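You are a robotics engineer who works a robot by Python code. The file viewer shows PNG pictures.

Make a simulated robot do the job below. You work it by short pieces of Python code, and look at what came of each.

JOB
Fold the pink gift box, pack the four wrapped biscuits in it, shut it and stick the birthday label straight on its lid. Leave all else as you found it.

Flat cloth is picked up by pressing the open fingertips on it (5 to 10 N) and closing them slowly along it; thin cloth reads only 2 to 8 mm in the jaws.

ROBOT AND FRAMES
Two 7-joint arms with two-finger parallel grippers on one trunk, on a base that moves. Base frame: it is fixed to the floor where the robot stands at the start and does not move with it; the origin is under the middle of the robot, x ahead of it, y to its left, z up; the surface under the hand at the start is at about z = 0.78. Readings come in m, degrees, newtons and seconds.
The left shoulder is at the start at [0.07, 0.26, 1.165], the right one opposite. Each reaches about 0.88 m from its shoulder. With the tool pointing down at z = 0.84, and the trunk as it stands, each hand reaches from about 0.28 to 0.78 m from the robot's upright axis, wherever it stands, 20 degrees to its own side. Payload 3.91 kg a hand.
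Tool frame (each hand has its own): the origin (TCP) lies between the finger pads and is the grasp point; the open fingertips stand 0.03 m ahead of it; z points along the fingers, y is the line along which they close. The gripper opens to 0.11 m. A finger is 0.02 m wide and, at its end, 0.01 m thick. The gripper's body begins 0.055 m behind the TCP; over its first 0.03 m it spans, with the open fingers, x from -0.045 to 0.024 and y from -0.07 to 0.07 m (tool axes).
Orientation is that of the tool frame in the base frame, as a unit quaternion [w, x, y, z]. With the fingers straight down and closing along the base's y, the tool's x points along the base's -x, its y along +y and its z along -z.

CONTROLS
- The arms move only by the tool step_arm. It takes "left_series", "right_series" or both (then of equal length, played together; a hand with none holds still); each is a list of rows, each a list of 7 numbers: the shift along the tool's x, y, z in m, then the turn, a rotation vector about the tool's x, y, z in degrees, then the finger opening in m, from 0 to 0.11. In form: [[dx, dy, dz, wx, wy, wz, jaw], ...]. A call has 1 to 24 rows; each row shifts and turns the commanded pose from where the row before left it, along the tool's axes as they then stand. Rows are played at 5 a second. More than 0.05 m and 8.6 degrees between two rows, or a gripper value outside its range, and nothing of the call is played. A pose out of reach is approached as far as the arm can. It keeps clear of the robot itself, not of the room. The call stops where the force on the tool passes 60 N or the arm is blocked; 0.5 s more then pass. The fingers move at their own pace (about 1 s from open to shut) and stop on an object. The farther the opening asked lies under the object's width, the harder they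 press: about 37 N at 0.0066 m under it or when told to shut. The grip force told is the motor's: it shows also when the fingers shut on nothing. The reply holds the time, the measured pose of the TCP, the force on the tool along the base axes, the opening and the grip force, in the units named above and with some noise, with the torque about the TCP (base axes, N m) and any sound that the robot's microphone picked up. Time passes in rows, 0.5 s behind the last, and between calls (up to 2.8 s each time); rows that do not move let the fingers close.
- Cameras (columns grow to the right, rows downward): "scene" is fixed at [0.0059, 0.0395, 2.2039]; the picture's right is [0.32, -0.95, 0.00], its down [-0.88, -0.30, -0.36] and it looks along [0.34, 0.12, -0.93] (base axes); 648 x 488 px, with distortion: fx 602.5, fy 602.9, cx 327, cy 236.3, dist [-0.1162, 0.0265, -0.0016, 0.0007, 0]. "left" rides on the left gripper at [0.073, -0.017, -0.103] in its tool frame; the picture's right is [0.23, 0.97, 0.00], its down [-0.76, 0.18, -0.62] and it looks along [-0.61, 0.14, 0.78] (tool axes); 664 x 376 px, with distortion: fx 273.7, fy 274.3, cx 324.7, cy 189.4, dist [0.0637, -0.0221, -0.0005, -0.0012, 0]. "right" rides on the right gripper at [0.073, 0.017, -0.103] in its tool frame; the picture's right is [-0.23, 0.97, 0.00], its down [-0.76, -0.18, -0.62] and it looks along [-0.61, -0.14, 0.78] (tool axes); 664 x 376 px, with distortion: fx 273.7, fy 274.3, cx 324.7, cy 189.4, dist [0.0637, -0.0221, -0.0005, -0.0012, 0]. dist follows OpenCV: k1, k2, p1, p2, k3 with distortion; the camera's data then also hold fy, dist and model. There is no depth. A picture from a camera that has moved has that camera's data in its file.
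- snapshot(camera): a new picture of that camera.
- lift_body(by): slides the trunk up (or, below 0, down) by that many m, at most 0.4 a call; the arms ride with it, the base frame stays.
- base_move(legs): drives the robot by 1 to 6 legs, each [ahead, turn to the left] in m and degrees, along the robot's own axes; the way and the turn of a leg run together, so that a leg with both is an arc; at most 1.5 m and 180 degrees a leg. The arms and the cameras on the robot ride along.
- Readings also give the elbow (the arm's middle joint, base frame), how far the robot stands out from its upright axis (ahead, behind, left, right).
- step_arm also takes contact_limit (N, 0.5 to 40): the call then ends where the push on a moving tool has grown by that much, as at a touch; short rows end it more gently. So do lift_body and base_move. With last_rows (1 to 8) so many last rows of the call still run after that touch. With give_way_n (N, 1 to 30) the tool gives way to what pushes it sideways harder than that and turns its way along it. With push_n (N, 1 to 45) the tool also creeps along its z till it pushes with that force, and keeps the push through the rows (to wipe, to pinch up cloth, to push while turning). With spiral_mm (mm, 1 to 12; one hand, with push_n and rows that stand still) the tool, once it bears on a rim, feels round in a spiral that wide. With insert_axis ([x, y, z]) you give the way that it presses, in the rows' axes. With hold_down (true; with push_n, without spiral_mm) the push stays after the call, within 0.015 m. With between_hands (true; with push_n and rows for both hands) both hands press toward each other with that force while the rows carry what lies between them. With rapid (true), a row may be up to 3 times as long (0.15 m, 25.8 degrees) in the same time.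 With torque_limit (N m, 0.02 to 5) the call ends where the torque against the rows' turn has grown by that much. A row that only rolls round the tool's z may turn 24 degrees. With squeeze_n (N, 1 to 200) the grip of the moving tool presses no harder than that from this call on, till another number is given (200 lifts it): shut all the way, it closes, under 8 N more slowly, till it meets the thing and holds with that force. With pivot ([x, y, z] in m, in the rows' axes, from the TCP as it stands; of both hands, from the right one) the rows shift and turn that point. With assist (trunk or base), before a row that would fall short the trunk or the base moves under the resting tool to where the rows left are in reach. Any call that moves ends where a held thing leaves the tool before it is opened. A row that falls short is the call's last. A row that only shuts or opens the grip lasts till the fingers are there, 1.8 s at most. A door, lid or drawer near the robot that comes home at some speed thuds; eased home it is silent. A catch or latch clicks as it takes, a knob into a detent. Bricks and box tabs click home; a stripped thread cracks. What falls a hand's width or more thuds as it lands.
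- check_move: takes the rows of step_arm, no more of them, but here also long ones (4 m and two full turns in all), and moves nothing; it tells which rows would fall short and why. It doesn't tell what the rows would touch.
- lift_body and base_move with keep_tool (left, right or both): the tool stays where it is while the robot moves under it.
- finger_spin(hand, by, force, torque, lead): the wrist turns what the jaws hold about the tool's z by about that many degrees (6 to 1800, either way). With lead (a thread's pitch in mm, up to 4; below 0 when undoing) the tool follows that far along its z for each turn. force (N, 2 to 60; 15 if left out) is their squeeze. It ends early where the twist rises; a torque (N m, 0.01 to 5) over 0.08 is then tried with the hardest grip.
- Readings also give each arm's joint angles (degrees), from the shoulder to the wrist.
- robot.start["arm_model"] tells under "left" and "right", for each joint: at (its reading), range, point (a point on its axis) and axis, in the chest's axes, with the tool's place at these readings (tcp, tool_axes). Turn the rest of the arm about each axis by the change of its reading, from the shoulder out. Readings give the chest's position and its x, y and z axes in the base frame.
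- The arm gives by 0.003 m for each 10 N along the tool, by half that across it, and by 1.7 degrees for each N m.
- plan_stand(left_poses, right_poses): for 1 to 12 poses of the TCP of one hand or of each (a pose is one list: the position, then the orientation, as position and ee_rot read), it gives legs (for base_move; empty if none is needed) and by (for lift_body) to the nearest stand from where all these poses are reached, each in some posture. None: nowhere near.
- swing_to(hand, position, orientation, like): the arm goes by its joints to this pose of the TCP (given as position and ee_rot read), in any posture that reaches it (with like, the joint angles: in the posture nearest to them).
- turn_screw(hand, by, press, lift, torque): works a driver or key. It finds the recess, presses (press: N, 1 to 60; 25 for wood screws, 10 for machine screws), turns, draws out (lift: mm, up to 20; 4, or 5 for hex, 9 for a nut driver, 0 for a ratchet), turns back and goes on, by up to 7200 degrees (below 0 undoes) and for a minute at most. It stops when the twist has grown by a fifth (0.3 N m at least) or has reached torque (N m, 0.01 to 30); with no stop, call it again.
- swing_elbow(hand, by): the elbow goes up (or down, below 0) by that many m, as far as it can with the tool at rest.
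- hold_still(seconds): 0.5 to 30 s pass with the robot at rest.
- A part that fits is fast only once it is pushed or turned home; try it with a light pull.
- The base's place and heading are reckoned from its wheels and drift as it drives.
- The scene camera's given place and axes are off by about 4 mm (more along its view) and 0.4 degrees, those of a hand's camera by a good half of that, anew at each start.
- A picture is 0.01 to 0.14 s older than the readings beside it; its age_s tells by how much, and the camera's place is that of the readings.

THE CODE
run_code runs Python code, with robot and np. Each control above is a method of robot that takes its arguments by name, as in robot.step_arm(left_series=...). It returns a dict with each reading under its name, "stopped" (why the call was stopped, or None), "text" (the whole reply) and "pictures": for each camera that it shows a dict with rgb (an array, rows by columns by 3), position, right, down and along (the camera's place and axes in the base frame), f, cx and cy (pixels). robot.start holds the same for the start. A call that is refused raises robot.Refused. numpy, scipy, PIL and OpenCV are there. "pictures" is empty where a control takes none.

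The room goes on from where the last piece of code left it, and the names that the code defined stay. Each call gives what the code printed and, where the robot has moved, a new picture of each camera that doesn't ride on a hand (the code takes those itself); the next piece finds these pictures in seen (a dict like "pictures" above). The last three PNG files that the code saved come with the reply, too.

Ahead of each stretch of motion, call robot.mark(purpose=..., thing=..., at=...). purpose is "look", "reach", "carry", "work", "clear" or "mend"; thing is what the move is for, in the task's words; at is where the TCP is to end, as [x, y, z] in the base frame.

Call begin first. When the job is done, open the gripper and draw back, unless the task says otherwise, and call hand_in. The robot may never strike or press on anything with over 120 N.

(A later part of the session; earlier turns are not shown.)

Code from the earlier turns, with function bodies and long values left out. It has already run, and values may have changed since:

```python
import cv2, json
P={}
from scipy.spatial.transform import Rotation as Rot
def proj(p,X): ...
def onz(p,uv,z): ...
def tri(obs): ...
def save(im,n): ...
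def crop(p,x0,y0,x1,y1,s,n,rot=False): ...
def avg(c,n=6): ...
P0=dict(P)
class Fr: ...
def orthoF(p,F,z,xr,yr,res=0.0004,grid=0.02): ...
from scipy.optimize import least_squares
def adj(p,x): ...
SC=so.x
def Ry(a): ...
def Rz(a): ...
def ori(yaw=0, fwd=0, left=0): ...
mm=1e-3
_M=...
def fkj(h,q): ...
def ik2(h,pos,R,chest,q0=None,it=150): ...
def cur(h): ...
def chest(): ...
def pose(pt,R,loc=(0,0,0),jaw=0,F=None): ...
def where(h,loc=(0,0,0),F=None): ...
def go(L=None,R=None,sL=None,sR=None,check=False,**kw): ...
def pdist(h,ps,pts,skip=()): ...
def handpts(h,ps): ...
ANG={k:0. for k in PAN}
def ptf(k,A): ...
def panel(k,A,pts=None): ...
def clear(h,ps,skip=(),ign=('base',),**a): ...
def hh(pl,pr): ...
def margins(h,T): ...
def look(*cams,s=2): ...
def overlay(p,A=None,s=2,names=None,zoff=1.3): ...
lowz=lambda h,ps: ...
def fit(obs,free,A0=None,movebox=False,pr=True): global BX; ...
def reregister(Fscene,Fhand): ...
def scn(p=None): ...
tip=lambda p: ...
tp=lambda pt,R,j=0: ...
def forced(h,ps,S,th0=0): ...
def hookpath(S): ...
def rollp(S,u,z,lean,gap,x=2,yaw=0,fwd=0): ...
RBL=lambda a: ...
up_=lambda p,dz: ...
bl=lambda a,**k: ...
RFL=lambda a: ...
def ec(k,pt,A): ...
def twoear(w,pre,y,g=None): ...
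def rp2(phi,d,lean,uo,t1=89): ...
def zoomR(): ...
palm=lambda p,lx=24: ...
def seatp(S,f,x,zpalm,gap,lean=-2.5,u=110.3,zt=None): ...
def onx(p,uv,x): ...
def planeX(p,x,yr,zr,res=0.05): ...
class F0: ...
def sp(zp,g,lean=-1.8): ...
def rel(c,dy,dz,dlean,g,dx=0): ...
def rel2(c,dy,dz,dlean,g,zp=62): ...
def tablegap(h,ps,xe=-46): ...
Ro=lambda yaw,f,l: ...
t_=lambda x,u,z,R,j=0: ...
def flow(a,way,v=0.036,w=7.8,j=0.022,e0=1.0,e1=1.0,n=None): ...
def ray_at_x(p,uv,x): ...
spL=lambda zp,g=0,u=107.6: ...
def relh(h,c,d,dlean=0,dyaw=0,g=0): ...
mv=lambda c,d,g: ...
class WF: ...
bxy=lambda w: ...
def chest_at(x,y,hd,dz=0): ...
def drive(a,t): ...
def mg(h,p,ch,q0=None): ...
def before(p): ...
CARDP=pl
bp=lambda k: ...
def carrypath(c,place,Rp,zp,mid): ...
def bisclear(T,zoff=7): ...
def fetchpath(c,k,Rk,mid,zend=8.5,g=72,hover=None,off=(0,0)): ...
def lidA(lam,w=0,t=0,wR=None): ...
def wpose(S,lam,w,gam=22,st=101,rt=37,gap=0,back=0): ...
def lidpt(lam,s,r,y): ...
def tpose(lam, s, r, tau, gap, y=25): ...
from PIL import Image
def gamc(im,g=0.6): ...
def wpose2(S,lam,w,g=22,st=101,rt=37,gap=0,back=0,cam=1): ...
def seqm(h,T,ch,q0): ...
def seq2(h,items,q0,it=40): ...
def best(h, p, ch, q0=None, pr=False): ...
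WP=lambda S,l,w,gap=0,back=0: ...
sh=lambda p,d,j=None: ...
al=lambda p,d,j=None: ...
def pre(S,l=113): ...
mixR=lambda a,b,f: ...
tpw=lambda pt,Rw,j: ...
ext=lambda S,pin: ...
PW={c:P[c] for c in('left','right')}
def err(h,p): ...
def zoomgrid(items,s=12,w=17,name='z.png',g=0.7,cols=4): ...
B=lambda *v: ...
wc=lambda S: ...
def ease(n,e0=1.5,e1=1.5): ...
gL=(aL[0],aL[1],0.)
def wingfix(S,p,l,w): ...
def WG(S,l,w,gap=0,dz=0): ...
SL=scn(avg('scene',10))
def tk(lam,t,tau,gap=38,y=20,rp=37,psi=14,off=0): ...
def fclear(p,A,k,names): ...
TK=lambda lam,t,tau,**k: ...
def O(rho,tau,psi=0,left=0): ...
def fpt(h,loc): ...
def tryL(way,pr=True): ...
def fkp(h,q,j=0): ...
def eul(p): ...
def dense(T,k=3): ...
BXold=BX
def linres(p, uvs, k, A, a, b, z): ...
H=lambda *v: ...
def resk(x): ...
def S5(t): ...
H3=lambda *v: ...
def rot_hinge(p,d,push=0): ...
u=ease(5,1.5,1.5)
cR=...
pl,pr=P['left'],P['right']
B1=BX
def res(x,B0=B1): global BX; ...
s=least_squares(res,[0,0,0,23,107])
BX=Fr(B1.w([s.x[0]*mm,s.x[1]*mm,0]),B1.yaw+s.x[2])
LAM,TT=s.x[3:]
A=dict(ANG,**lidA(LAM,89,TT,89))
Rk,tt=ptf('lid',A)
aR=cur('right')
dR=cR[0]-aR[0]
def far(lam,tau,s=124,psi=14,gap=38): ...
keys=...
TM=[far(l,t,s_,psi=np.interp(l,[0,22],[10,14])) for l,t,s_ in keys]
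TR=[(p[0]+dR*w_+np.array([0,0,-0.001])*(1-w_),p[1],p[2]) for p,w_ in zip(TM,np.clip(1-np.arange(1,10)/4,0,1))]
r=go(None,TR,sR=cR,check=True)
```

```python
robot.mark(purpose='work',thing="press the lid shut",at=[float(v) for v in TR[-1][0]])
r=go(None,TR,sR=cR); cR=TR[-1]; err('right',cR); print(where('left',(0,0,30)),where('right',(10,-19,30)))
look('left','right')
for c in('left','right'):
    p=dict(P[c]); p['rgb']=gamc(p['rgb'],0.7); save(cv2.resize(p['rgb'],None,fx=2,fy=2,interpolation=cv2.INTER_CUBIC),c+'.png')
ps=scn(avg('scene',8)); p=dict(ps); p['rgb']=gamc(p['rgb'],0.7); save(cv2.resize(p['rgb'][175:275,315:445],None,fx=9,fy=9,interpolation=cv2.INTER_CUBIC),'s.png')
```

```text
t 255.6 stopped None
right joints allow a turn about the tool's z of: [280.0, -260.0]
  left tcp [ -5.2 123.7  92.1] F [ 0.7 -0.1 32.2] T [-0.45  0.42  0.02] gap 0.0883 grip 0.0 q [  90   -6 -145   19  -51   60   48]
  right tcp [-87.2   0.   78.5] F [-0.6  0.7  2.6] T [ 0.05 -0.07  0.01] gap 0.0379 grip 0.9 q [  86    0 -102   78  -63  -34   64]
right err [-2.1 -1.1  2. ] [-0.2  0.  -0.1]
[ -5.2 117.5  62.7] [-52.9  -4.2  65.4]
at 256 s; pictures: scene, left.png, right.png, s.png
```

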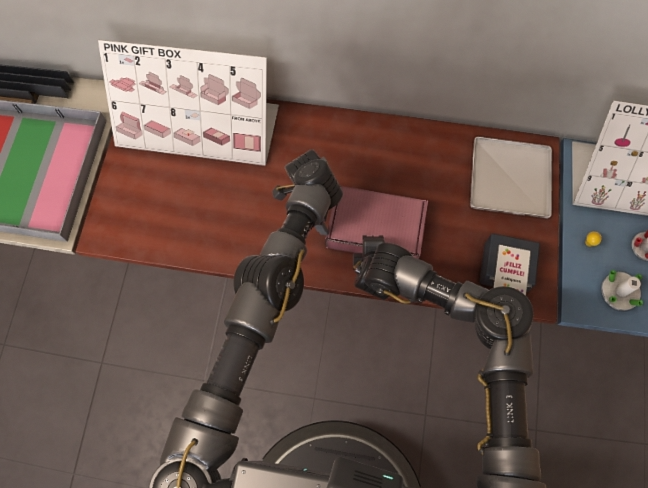

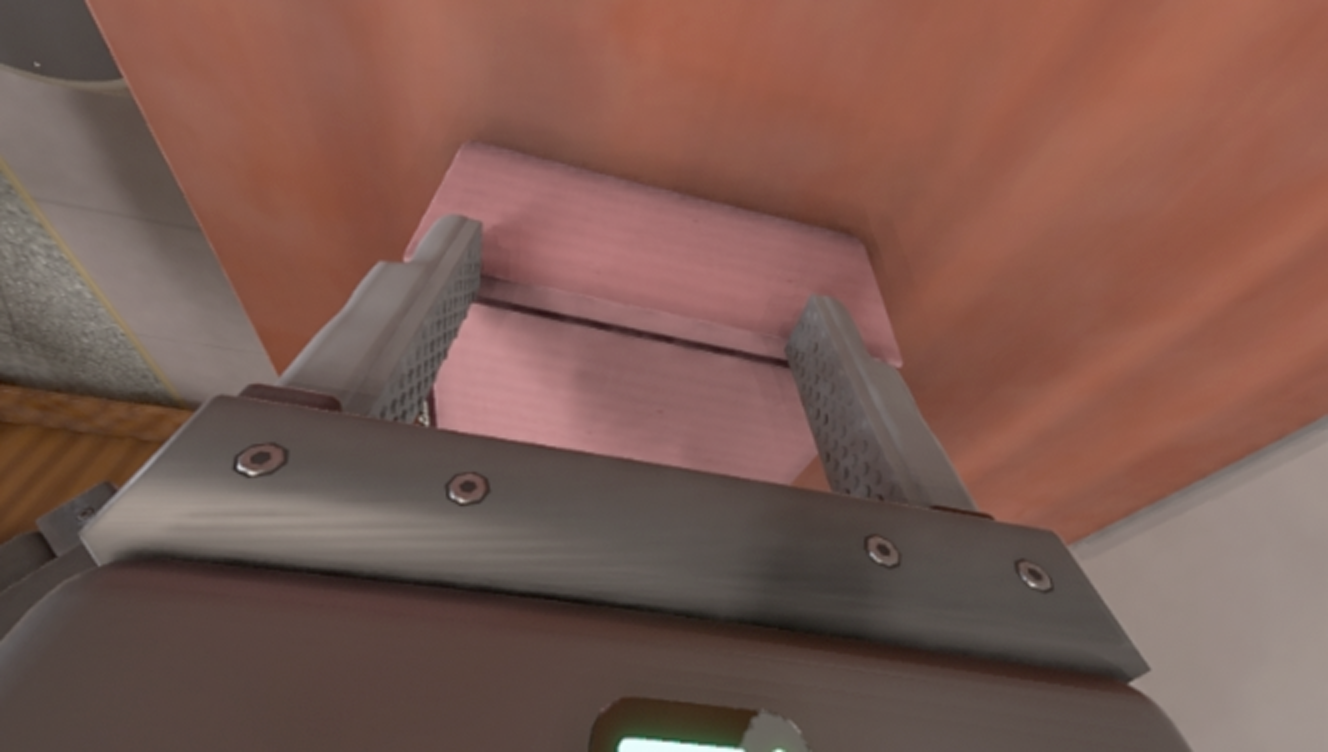

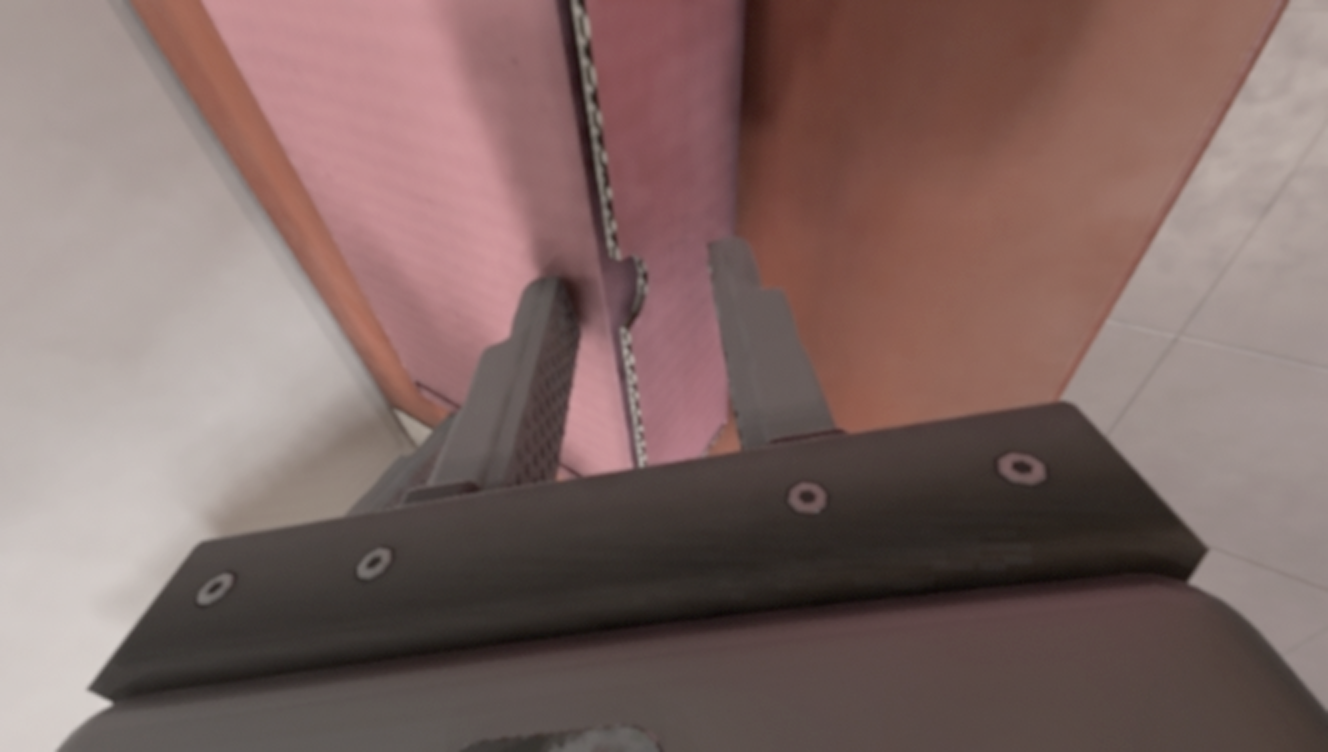

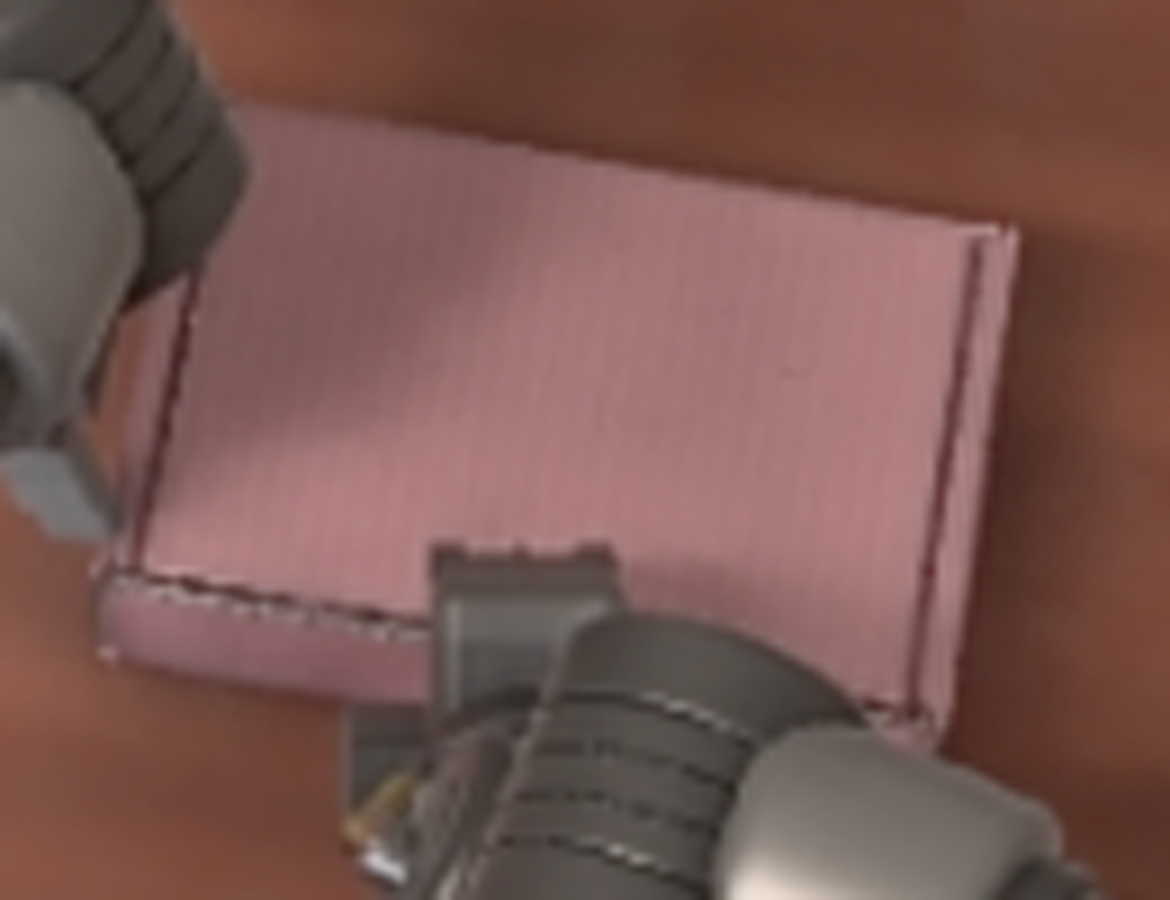

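```python
HS=lambda u,v:(np.array([u,v],float)+0.5)/12-0.5+[470,225]
labS=dict(FL=HS(348,237),FR=HS(724,313),NR=HS(670,862),NL=HS(277,780))
lab0=dict(FL=H(863,299)[0],FR=H(699,347)[0],NR=H(607,88)[0],NL=H(833,-2)[0])
s0=adj(P0['scene'],SC)
for k in labS:
    X,e=tri([(s0,labS[k]),(P0['right'],lab0[k])]); print(k,(X*1000).round(1),'z',round((X[2]-0.7808)*1000,1),e)
# left camera at the wing pinch (pose rebuilt from the commanded pinch pose)
def campose(h,p):
    q=dict(P[h]); sg=-1 if h=='left' else 1; c=cur(h)
    for k in('right','down','along'): q[k]=p[1]@c[1].T@P[h][k]
    q['position']=p[0]+p[1]@c[1].T@(P[h]['position']-c[0]); return q
pp=campose('left',gL)
labP=dict(NR=H(378,343)[0],NL=H(384,372)[0],FR=H(471,409)[0],FL=H(468,433)[0])
for k,k2 in(('NR','NR'),('NL','NL'),('FR','FR'),('FL','FL'),('NL','NR'),('NR','NL'),('FL','FR'),('FR','FL')):
    X,e=tri([(SL,labS[k]),(pp,labP[k2])]); print(k,k2,(BXold.l(X)*1000).round(1),e)
crop(PW['left'],185,150,255,220,12,'z.png')
```

```text
FL [ 598.1 -190.1  848.1] z 67.3 [array([ 0.4, -0.4]), array([ 0.5, -1.5])]
FR [ 603.5 -266.   853.3] z 72.5 [array([ 0.8, -0.3]), array([ 1.3, -1.6])]
NR [ 491.7 -280.5  841.7] z 60.9 [array([0.3, 0.3]), array([1.2, 0.5])]
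NL [ 483.  -201.2  846.1] z 65.3 [array([0. , 0.1]), array([0.2, 0.3])]
NR NR [-131.9 -363.9   62.1] [array([-5.5,  6.7]), array([3.8, 8.3])]
NL NL [-108.  -297.9   86.9] [array([ 3. , -4.1]), array([-2.7, -5.3])]
FR FR [ -11.4 -372.1   58.5] [array([-3.2,  5.3]), array([2.5, 5.9])]
FL FL [ 1.000e-01 -2.975e+02  9.130e+01] [array([ 1.5, -2.8]), array([-1.6, -3.4])]
NL NR [-117.4 -293.1   74.6] [array([-0.8,  0.9]), array([0.6, 1.3])]
NR NL [-121.4 -369.8   75. ] [array([-1. ,  1.4]), array([0.8, 1.6])]
FL FR [  -4.1 -296.9   75. ] [array([-0.7,  1.1]), array([0.6, 1.4])]
FR FL [  -6.6 -372.7   76.4] [array([-0.6,  1. ]), array([0.5, 1.1])]
at 256 s; pictures: z.png
```

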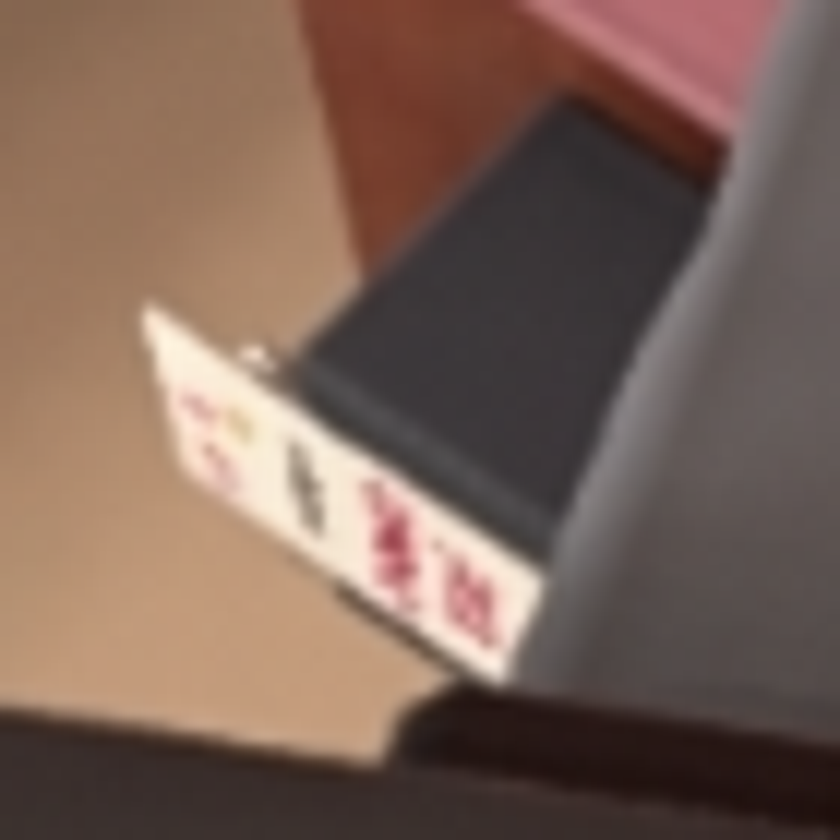

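```python
ANG.update(lidA(0,90,90,90))
H9=lambda u,v:(np.array([u,v],float)+0.5)/9-0.5+[315,175]
obs=[(ps,H9(1018,232),'sideR',(73.5,-177.5,-1.3)),(ps,H9(103,658),'base',(-70,113,0)),(ps,H9(908,708),'lid',(274.3,-102.5,-1.3)),(ps,H9(146,566),'lid',(274.3,102.5,-1.3)),(ps,H9(970,226),'lid',(133.7,-102.5,-1.3))]
_,d=fit(obs,[],movebox=True)
Fs=Fr(BX.w([d[0]*mm,d[1]*mm,0]),BX.yaw+d[2]); print(BX.o,BX.yaw)
# card
src=(np.array([(407,542),(654,540),(666,677),(427,683),(516,557),(597,557),(606,664),(527,665)],float)+0.5)/3-0.5
src=np.array([663,375])-src
K=np.array([[CARDP['f'],0,CARDP['cx']],[0,CARDP['fy'],CARDP['cy']],[0,0,1]])
un=cv2.undistortPoints(src[:,None],K,np.array(CARDP['dist']))[:,0]
Hm=cv2.getPerspectiveTransform(un[:4].astype(np.float32),np.array([(75,113.2),(75,-113.2),(-70.5,-113.2),(-70.5,113.2)],np.float32))
lc=cv2.perspectiveTransform(un[None,4:],Hm)[0]; print(lc.round(1),lc.mean(0).round(1))
im=Image.fromarray(CARDP['rgb']).rotate(180).crop((130,172,230,234)).resize((1200,744),Image.BICUBIC); im.save('z.png')
```

```text
{} [-2.09 -6.8  -0.9 ] res [-0.2  0.4 -0.1  0.2 -0.1 -0.6 -0.4  0.2  0.8 -0.2]
[0.57157639 0.113709   0.7808    ] 8.61186662582971
[[ 58.9  16.9]
 [ 58.  -58. ]
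 [-54.9 -56.4]
 [-54.   18.5]] [  2.  -19.7]
at 256 s; pictures: z.png
```

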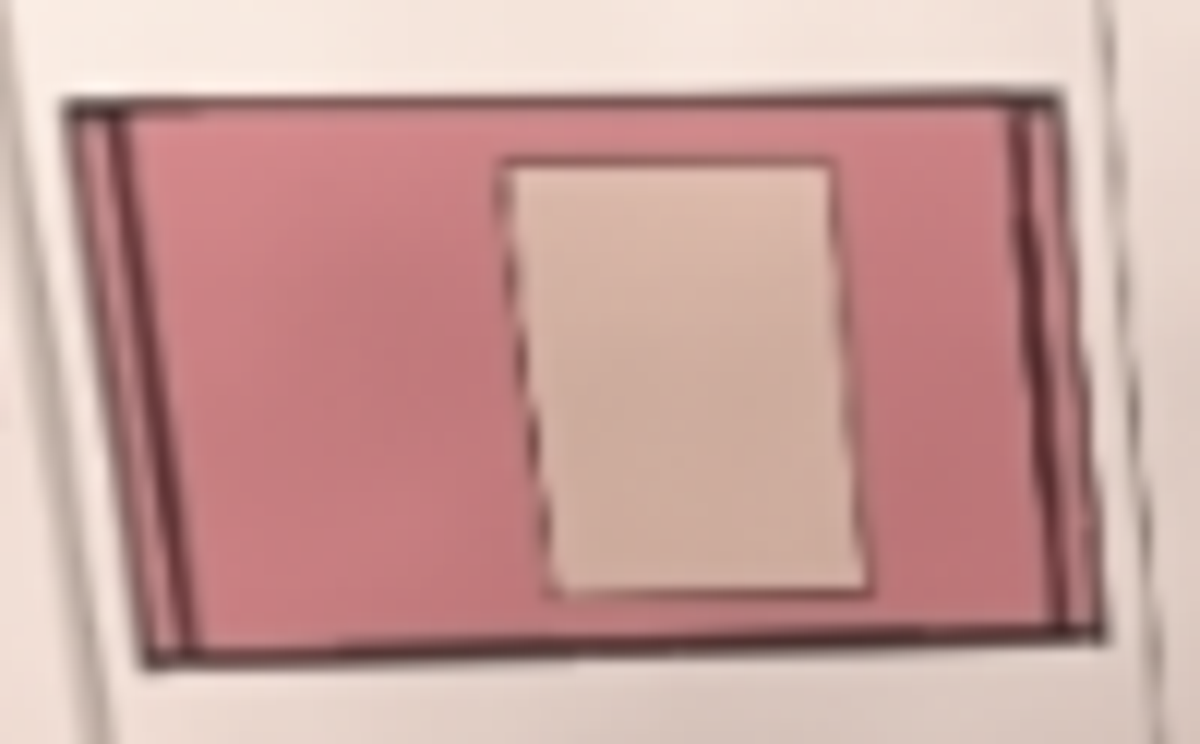

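```python
reregister(Fs,BX)
ps=scn(avg('scene',6))
LB={k:BX.l(onz(ps,labS[k][None],BX.o[2]+0.074))[0]*1000 for k in labS}; print({k:v.round(1) for k,v in LB.items()})
ax=(LB['FL']+LB['FR']-LB['NL']-LB['NR']); ay=(LB['FL']+LB['NL']-LB['FR']-LB['NR']); lyaw=(np.degrees(np.arctan2(ax[1],ax[0]))+np.degrees(np.arctan2(-ay[0],ay[1])))/2; print(lyaw,np.degrees(np.arctan2(ax[1],ax[0])))
near=(LB['NL']+LB['NR'])/2; print(near)
RL=O(90,88,lyaw)
preP=tp(near+Rz(lyaw)@[-16,0,0],RL,34)
aR=cur('right'); aL=cur('left')
way=[tpw((-82,0,76),aR[1],38),tp((-120,-70,98),O(90,50,8),38),tp((-165,-190,96),O(90,70,3),36),tp((-178,-295,82),O(90,84,-1),34),tp(near+Rz(lyaw)@[-38,3,1],RL,34),preP]
TR=flow(aR,way,v=0.042,w=7.5,e0=1.5,e1=2.0); n=len(TR)
RP=O(-90,28,-40)
hov=tp((46,42,112),RP,0)
TL=flow(aL,[tpw((-4,116,86),aL[1],84),tpw((16,88,108),mixR(aL[1],BX.R@RP,0.5),45),hov],n=9,e0=1.5,e1=2); TL=TL+[TL[-1]]*(n-len(TL))
for i in range(n): print(i,tip(TR[i]),clear('right',TR[i])[:1],lowz('right',TR[i]),'|',tip(TL[i]),clear('left',TL[i])[:1],hh(TL[i],TR[i])[0])
print(margins('right',TR),margins('left',TL))
r=go(TL,TR,check=True)
```

```text
{'FL': array([ -10.7, -294.9,   74. ]), 'FR': array([ -12.8, -370.9,   74. ]), 'NR': array([-127.5, -368.9,   74. ]), 'NL': array([-124.9, -291.5,   74. ])}
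-1.5520502070944135 -1.3651209609421824
[-126.16838377 -330.18088551   74.        ]
0 [-76.   2.  67.] [(14.5, 'f-', 'lid')] 50.9 | [ -5. 117.  76.] [(11.7, 'f+', 'sideL')] 45.1
1 [-93. -12.  86.] [(35.7, 'f-', 'front')] 67.7 | [ -2. 114.  92.] [(25.6, 'f-', 'sideL')] 67.7
2 [-111.  -49.   96.] [(54.3, 'f-', 'front')] 76.0 | [  3. 106. 101.] [(30.2, 'f-', 'sideL')] 114.6
3 [-127.  -86.   98.] [(67.3, 'f-', 'front')] 75.8 | [ 11.  96. 106.] [(32.1, 'f-', 'sideL')] 158.1
4 [-144. -122.   98.] [(81.1, 'f-', 'sideR')] 73.9 | [ 18.  85. 109.] [(34.0, 'f-', 'topL')] 200.5
5 [-158. -159.   97.] [(101.0, 'f-', 'sideR')] 72.1 | [ 26.  73. 110.] [(37.5, 'f-', 'lid')] 242.8
6 [-166. -196.   96.] [(126.7, 'f-', 'sideR')] 62.2 | [ 36.  58. 112.] [(40.7, 'f-', 'lid')] 278.1
7 [-172. -236.   92.] [(156.5, 'f+', 'sideR')] 49.2 | [ 43.  46. 112.] [(43.0, 'f-', 'lid')] 310.4
8 [-176. -275.   86.] [(188.4, 'f+', 'sideR')] 34.3 | [ 46.  42. 112.] [(43.8, 'f-', 'lid')] 345.4
9 [-174. -314.   78.] [(219.5, 'f+', 'sideR')] 19.0 | [ 46.  42. 112.] [(43.8, 'f-', 'lid')] 379.5
10 [-153. -328.   74.] [(222.5, 'f+', 'sideR')] 12.2 | [ 46.  42. 112.] [(43.8, 'f-', 'lid')] 381.9
11 [-142. -330.   74.] [(220.2, 'f+', 'sideR')] 12.0 | [ 46.  42. 112.] [(43.8, 'f-', 'lid')] 378.3
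([22, 22, 22, 18, 7, -12, -99, -99, -99, -99, -99, -99], array([ 18., -32.,  65., 113., -61., -29., 197.])) ([2, 8, 16, 22, 25, 26, 27, 26, 26, 26, 26, 26], array([  94.,    4., -111.,   44.,  -49.,   16.,    9.]))
left_series 12 (np.float64(0.017), np.float64(7.2))
right_series 12 (np.float64(0.0436), np.float64(6.61))
right hand would fall short: row 6, 7, 8, 9, 10 (row 6: joint 3, 5 at its end (1 is at the shoulder); short by 0.019 m and 3.0 degrees; another posture of the arm reaches the last pose; with assist the robot looks for a place from which the rows are in reach)
at 256 s; pictures: scene
```

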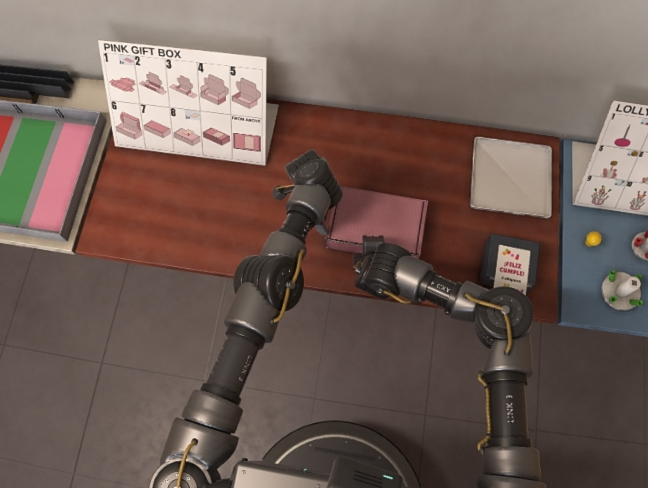

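```python
def selfmotion(h,p,ch,q0,N=70):
    rg=_M[h][5]; co,cR_=ch; pos=cR_.T@(p[0]-co); R=cR_.T@p[1]
    q,e,m,_=ik2(h,p[0],p[1],ch,q0=np.array(q0,float),it=80); out=[]
    if e>1: return None
    for sg in(1,-1):
        qq=q.copy(); prev=None; o=[]
        for i in range(N):
            _,_,J,_=fkj(h,qq); n_=np.linalg.svd(J)[2][-1]
            if prev is None: n_=n_*sg
            elif n_@prev<0: n_=-n_
            prev=n_; qq=qq+n_*6
            for k in range(2):
                pp_,Rt,J,ps_=fkj(h,qq); e=np.r_[pos-pp_,cv2.Rodrigues(R@Rt.T)[0].ravel()*0.2]; qq=qq+np.degrees(np.linalg.lstsq(J,e,rcond=None)[0])
            o.append((int(min((qq-rg[:,0]).min(),(rg[:,1]-qq).min())),qq.round(0),(ps_[3]*1000).round(0)))
        out.append(o)
    return out[1][::-1]+out[0]
ch=chest()
for nm,p in(('pre',preP),('mid',TR[6]),('row4',TR[4]),('place',tp((-35,-20,78),O(90,82,0),0))):
    print(nm); o=selfmotion('right',p,ch,[70,10,-80,100,-30,-60,60],45)
    if o:
        for m,q_,el in o[::5]: print('  ',m,q_,el)
```

```text
pre
   -159 [  33.  -23. -306.  105.  136. -138.   73.] [ 277. -133. -291.]
   -138 [  44.  -28. -286.  107.  121. -131.   70.] [ 318. -108. -244.]
   -118 [  57.  -29. -265.  109.  104. -125.   69.] [ 357. -102. -192.]
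   -98 [  69.  -27. -246.  111.   86. -119.   71.] [ 391. -113. -139.]
   -81 [  79.  -22. -228.  113.   65. -115.   76.] [ 418. -139.  -90.]
   -65 [  87.  -15. -212.  115.   43. -112.   82.] [ 437. -177.  -48.]
   -50 [  91.   -7. -198.  115.   20. -110.   89.] [ 447. -225.  -20.]
   -37 [  93.    3. -184.  116.   -3. -110.   97.] [ 449. -279.   -8.]
   -23 [  93.   12. -170.  115.  -27. -111.  105.] [ 442. -334.  -14.]
   -5 [  88.   23. -152.  114.  -55. -113.  113.] [ 422. -394.  -43.]
   -1 [  80.   31. -136.  112.  -76. -117.  119.] [ 397. -434.  -81.]
   -10 [  69.   36. -117.  110.  -95. -122.  122.] [ 366. -461. -126.]
   -27 [  57.   39.  -96.  108. -111. -127.  123.] [ 331. -473. -174.]
   -41 [  44.   38.  -74.  106. -126. -133.  121.] [ 295. -469. -223.]
   -56 [  32.   33.  -53.  104. -140. -140.  117.] [ 260. -448. -270.]
   -70 [  23.   25.  -32.  103. -155. -145.  111.] [ 229. -406. -312.]
   -86 [  18.   14.  -12.  102. -171. -149.  102.] [ 211. -343. -342.]
   -102 [  17.    1.    8.  101. -187. -149.   92.] [ 212. -270. -352.]
mid
   -123 [  61.  -46. -270.  125.  132. -102.   47.] [ 320.  -10. -138.]
   -101 [  75.  -44. -248.  126.  117. -101.   45.] [351. -20. -85.]
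   -80 [  88.  -38. -228.  126.  101.  -99.   45.] [382. -46. -33.]
   -62 [  97.  -29. -209.  127.   81.  -97.   47.] [410. -92.  14.]
   -45 [ 102.  -17. -193.  127.   60.  -96.   50.] [ 431. -154.   48.]
   -30 [ 104.   -5. -178.  128.   37.  -95.   53.] [ 443. -224.   62.]
   -16 [ 103.    7. -163.  128.   14.  -95.   57.] [ 444. -295.   53.]
   0 [  98.   17. -148.  128.   -8.  -95.   62.] [ 436. -356.   24.]
   15 [  90.   25. -131.  128.  -30.  -95.   65.] [ 421. -402.  -22.]
   16 [  77.   31. -109.  127.  -54.  -96.   70.] [ 396. -432.  -88.]
   10 [ 64.  33. -90. 127. -73. -97.  72.] [ 371. -438. -147.]
   -8 [ 51.  30. -71. 126. -92. -98.  74.] [ 342. -426. -206.]
   -26 [  39.   24.  -52.  126. -111. -100.   75.] [ 310. -394. -262.]
   -45 [  30.   15.  -33.  125. -130. -102.   73.] [ 276. -339. -309.]
   -64 [  24.    2.  -15.  125. -148. -104.   70.] [ 248. -264. -335.]
   -82 [  22.  -13.    3.  124. -167. -106.   65.] [ 235. -179. -332.]
   -99 [  25.  -26.   22.  124. -184. -106.   59.] [ 240. -102. -300.]
   -115 [  33.  -37.   43.  124. -199. -105.   53.] [ 261.  -48. -250.]
row4
   -184 [  23.   -4.  -45.  118. -268.  -66.  211.] [ 235. -209. -338.]
   -164 [  34.    4.  -62.  117. -249.  -71.  214.] [ 293. -261. -307.]
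   -142 [  45.    7.  -76.  115. -226.  -76.  207.] [ 342. -277. -264.]
   -119 [  52.    6.  -81.  113. -204.  -78.  190.] [ 371. -272. -231.]
   -98 [  56.    6.  -81.  113. -182.  -79.  170.] [ 388. -271. -206.]
   -76 [  60.    8.  -80.  113. -161.  -78.  149.] [ 402. -280. -183.]
   -54 [  66.   10.  -84.  114. -138.  -76.  131.] [ 417. -297. -150.]
   -31 [  76.   12.  -97.  116. -116.  -72.  122.] [ 435. -307.  -92.]
   -12 [  89.    8. -115.  118.  -97.  -68.  123.] [ 448. -286.  -19.]
   7 [ 103.   -3. -136.  119.  -76.  -62.  130.] [ 442. -219.   62.]
   -5 [ 111.  -17. -153.  120.  -59.  -59.  137.] [ 414. -137.  104.]
   -21 [ 116.  -33. -169.  121.  -42.  -56.  146.] [366. -50. 111.]
   -39 [ 116.  -49. -186.  121.  -26.  -54.  154.] [309.  23.  83.]
   -59 [ 109.  -62. -207.  122.  -12.  -53.  161.] [258.  68.  34.]
   -82 [  94.  -69. -229.  122.   -3.  -53.  166.] [226.  86.  -8.]
   -105 [  77.  -73. -252.  122.    3.  -53.  169.] [205.  92. -41.]
   -128 [  59.  -73. -275.  122.    9.  -53.  172.] [190.  93. -69.]
   -151 [  41.  -72. -298.  122.   14.  -53.  175.] [ 175.   91. -100.]
place
   2 [  17.  -20.  -29.   82.   37.  -17. -107.] [ 199. -114. -326.]
   12 [ 24. -11. -47.  79.  49. -25. -93.] [ 240. -167. -326.]
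   19 [ 34.  -4. -66.  77.  60. -36. -80.] [ 288. -209. -306.]
   16 [ 44.   1. -85.  75.  67. -48. -67.] [ 335. -234. -271.]
   13 [  55.    2. -104.   74.   70.  -62.  -52.] [ 375. -243. -225.]
   17 [  65.    1. -121.   75.   67.  -74.  -33.] [ 406. -242. -175.]
   16 [  73.    0. -130.   79.   53.  -81.  -12.] [ 425. -240. -132.]
   14 [  77.    0. -132.   82.   33.  -84.   10.] [ 435. -239. -103.]
   16 [  80.   -0. -131.   84.   11.  -85.   30.] [ 439. -236.  -84.]
   19 [  82.   -2. -128.   84.  -16.  -85.   53.] [ 441. -224.  -71.]
   18 [  83.   -5. -127.   81.  -37.  -84.   74.] [ 440. -203.  -65.]
   12 [  84.  -10. -130.   78.  -56.  -80.   95.] [ 434. -171.  -57.]
   4 [  87.  -18. -140.   75.  -68.  -71.  117.] [ 421. -123.  -43.]
   -9 [  90.  -29. -157.   74.  -70.  -58.  135.] [396. -69. -29.]
   -28 [  91.  -40. -176.   76.  -65.  -45.  149.] [360. -17. -27.]
   -49 [  87.  -50. -197.   78.  -58.  -34.  162.] [319.  24. -41.]
   -72 [  79.  -58. -219.   79.  -49.  -25.  172.] [280.  50. -65.]
   -95 [  67.  -62. -243.   81.  -42.  -20.  181.] [248.  62. -92.]
at 256 s; pictures: none, as the robot has not moved
```

```python
def pathR(psi,tau=88):
    RL=O(90,tau,lyaw+psi)
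    tgt=tp(near+Rz(lyaw)@[12,0,0],RL,36)
    way=[tpw((-80,0,76),aR[1],38),tp((-100,-70,92),O(90,52,10+psi*0.1),38),tp((-114,-170,86),O(90,74,psi*0.8),37),tp(near+Rz(lyaw)@[8,70,2],O(90,tau-2,lyaw+psi),36),tgt]
    return flow(aR,way,v=0.042,w=7.5,e0=1.5,e1=2.0)
for psi in(0,12,22,30):
    T=pathR(psi); print(psi,margins('right',T)); go(None,T,check=True)
```

```text
0 ([22, 24, 25, 23, 15, 2, 21, 15, 8, 5, 4, 3], array([  84.,   25., -143.,  107.,  -75., -111.,  125.]))
right_series 12 (np.float64(0.0417), np.float64(7.16))
every row is in reach
12 ([22, 24, 25, 28, 30, -2, -23, -22, -19, -17, -12, -8], array([  85.,   21., -155.,  103.,  -87., -119.,  149.]))
right_series 12 (np.float64(0.0402), np.float64(6.98))
right hand would fall short: row 7 (row 7: joint 3 at its end (1 is at the shoulder); short by 0.036 m and 7.0 degrees; another posture of the arm reaches the last pose; with assist the robot looks for a place from which the rows are in reach)
22 ([22, 24, 26, 32, 29, 6, 21, 30, 33, 35, 37, 38], array([ 42.,  59., -92., 104.,  46., -12., -33.]))
right_series 12 (np.float64(0.0407), np.float64(7.07))
every row is in reach
30 ([22, 24, 27, 34, 29, 28, 29, 31, 36, 40, 41, 42], array([ 46.,  61., -96., 100.,  41.,  -3., -27.]))
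right_series 12 (np.float64(0.0423), np.float64(7.28))
every row is in reach
at 256 s; pictures: scene
```

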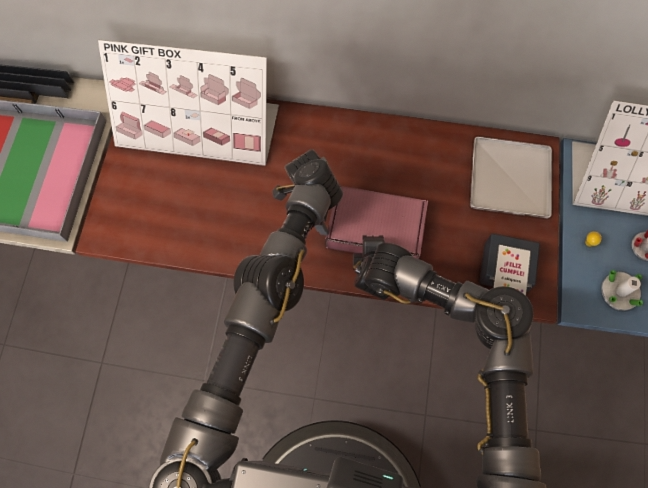

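```python
PSI=27
RL=O(90,90,lyaw+PSI)
tgt=tp(near+Rz(lyaw)@[11,0,0],RL,36)
way=[tpw((-80,0,76),aR[1],38),tp((-100,-70,92),O(90,52,14),38),tp((-114,-170,86),O(90,75,PSI*0.85),37),tp(near+Rz(lyaw)@[6,70,2],O(90,87,lyaw+PSI),36),tgt]
TR=flow(aR,way,v=0.040,w=7.3,e0=1.5,e1=2.5); n=len(TR)
TL=flow(aL,[tpw((-4,116,86),aL[1],84),tpw((16,88,108),mixR(aL[1],BX.R@RP,0.5),45),hov],n=10,e0=1.5,e1=2); TL=TL+[TL[-1]]*(n-len(TL))
for i in range(n): print(i,tip(TR[i]),clear('right',TR[i])[:1],lowz('right',TR[i]),hh(TL[i],TR[i])[0])
pts=BX.l(handpts('right',tgt))*1000; print('front-most low points',pts[pts[:,2]<50][:,0].max())
later=[tp((-125,-330,110),Ry(-15)@RL,0),tp((-90,-170,115),Ry(-10)@RL,0),tp((-36,-20,100),Ry(-8)@O(90,90,PSI),0),tp((-36,-20,77),Ry(-6)@O(90,90,PSI),0),tp((-66,-30,78),Ry(-6)@O(90,90,PSI),0)]
print((Ry(-15)@RL)[:,2].round(2))
print(margins('right',TR+later))
r=go(TL+[TL[-1]]*5,TR+later,check=True)
```

```text
0 [-76.   2.  68.] [(14.9, 'f-', 'lid')] 51.2 45.3
1 [-85. -11.  83.] [(29.3, 'f+', 'front')] 64.9 64.4
2 [-95. -43.  90.] [(38.1, 'f+', 'front')] 69.8 104.6
3 [-101.  -75.   92.] [(42.1, 'f+', 'front')] 69.6 143.3
4 [-105. -103.   91.] [(42.8, 'f+', 'sideR')] 67.0 177.8
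5 [-109. -129.   89.] [(50.7, 'f+', 'sideR')] 63.9 208.7
6 [-112. -158.   87.] [(64.7, 'f+', 'sideR')] 50.6 231.0
7 [-116. -190.   84.] [(88.8, 'f+', 'sideR')] 38.1 255.4
8 [-118. -227.   79.] [(120.0, 'f+', 'sideR')] 25.3 283.6
9 [-118. -265.   76.] [(153.8, 'f+', 'sideR')] 15.1 315.0
10 [-117. -300.   74.] [(186.8, 'f+', 'sideR')] 11.4 344.8
11 [-116. -323.   74.] [(208.1, 'f+', 'sideR')] 9.5 363.8
12 [-115. -330.   74.] [(215.3, 'f+', 'sideR')] 9.0 370.2
front-most low points -110.87550963826982
[0.87 0.43 0.23]
([22, 24, 27, 34, 30, 28, 28, 30, 33, 37, 38, 39, 39, 30, 38, 39, 38, 41], array([ 37.,  18., -79.,  87.,  41., -15., -56.]))
left_series 18 (np.float64(0.0167), np.float64(6.33))
right_series 18 (np.float64(0.1638), np.float64(15.0))
every row is in reach
at 256 s; pictures: scene
```

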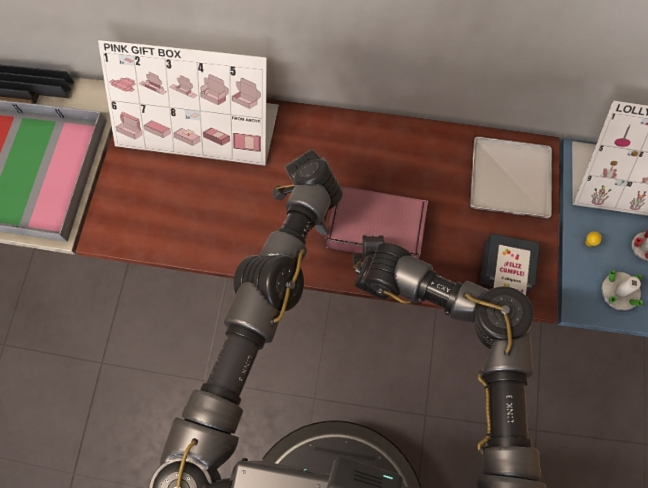

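```python
robot.mark(purpose='reach',thing="the birthday label's free end on the dispenser",at=[float(v) for v in tgt[0]])
r=go(TL,TR,sL=sh(aL,(0,0,-8)),sR=cR); cR=TR[-1]
err('right',cR); err('left',hov)
look('left','right')
p=P['right']; im=cv2.resize(gamc(p['rgb'],0.7),None,fx=2,fy=2,interpolation=cv2.INTER_CUBIC)
for k,v in LB.items():
    uv=(proj(p,B(*v))[0]+0.5)*2; cv2.drawMarker(im,(int(uv[0]),int(uv[1])),(0,255,0),cv2.MARKER_CROSS,10,1)
save(im,'right.png')
```

```text
t 258.9 stopped None
left joints allow a turn about the tool's z of: [210.0, -340.0] | right joints allow a turn about the tool's z of: [200.0, -150.0]
  left tcp [ 36.5  49.3 126.7] F [-0.8  0.1 -0.3] T [-0.02 -0.04 -0.02] gap 0.0002 grip 29.1 q [  98    3 -125   50  -39   20   21]
  right tcp [-140.4 -345.4   76.4] F [ 0.3  0.1 -0.4] T [-0.01  0.01  0.01] gap 0.0361 grip 0.1 q [  62   57 -123  100   59  -10  -24]
right err [ 1.8 -1.8  2.2] [-0.6  0.1  0.4]
left err [  1.3  -1.3 -11.9] [0.8 0.  0.2]
at 259 s; pictures: scene, left.png, right.png
```

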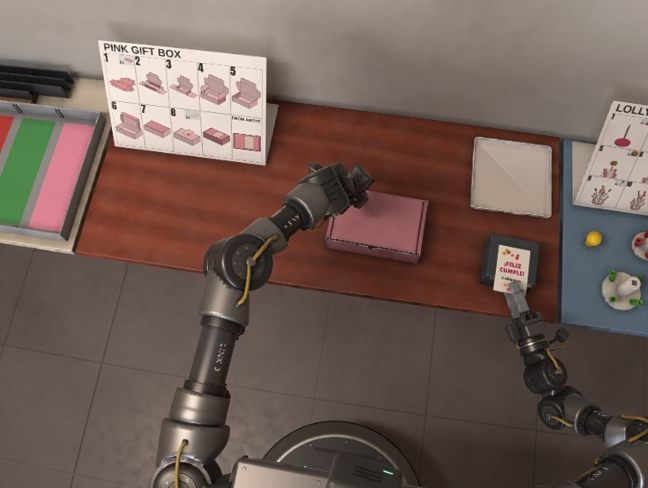

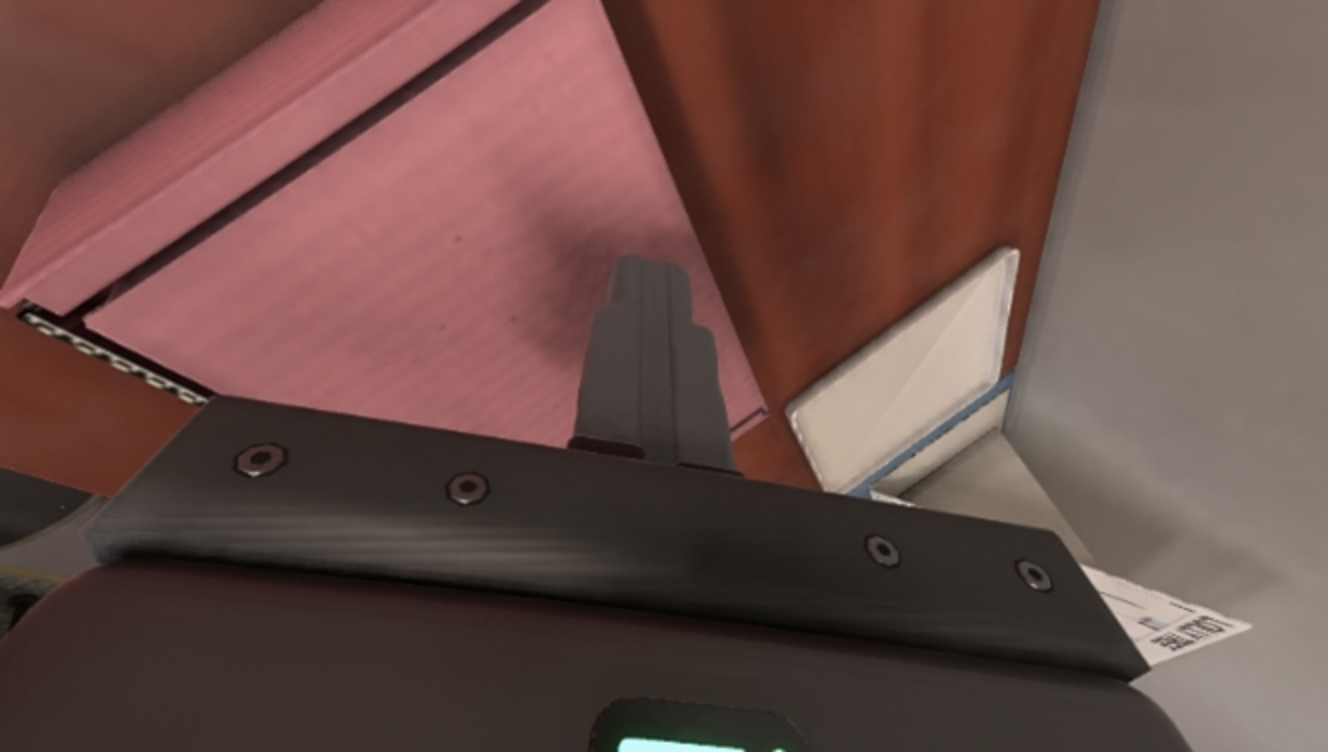

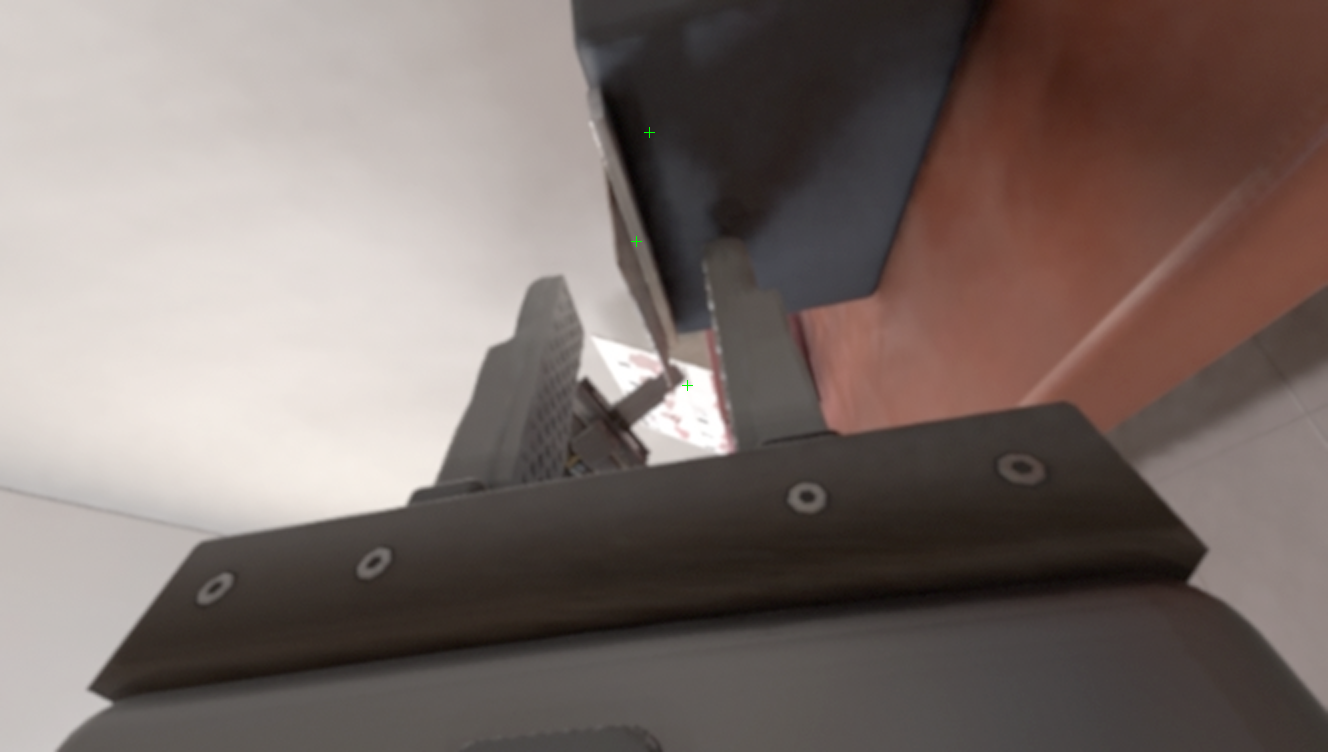

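```python
p=avg('right',8); PRL=p
x0c,y0c=270,30; s_=6
im=cv2.resize(gamc(p['rgb'],0.55)[y0c:y0c+190,x0c:x0c+120],None,fx=s_,fy=s_,interpolation=cv2.INTER_CUBIC)
for k,v in LB.items():
    uv=(proj(p,B(*v))[0]-[x0c,y0c]+0.5)*s_; cv2.drawMarker(im,(int(uv[0]),int(uv[1])),(0,255,0),cv2.MARKER_CROSS,10,1)
save(im,'z.png')
ps=scn(avg('scene',8)); q_=dict(ps); q_['rgb']=gamc(ps['rgb'],0.7)
o1_=orthoF(q_,BX,0.0762+0.018+0.009,(-0.22,0.0),(-0.42,-0.24),res=0.00022)
save(o1_,'o.png')
print(where('right',(0,-27,30)),where('right',(10,-27,30)),where('right',(-10,-27,30)))
o2_=orthoF(q_,BX,0.0655,(-0.11,0.11),(-0.14,0.14),res=0.00025); save(o2_,'o2.png')
```

```text
[-113.3 -332.   103.2] [-109.  -341.   103.3] [-117.7 -323.   103.1]
at 259 s; pictures: z.png, o.png, o2.png
```

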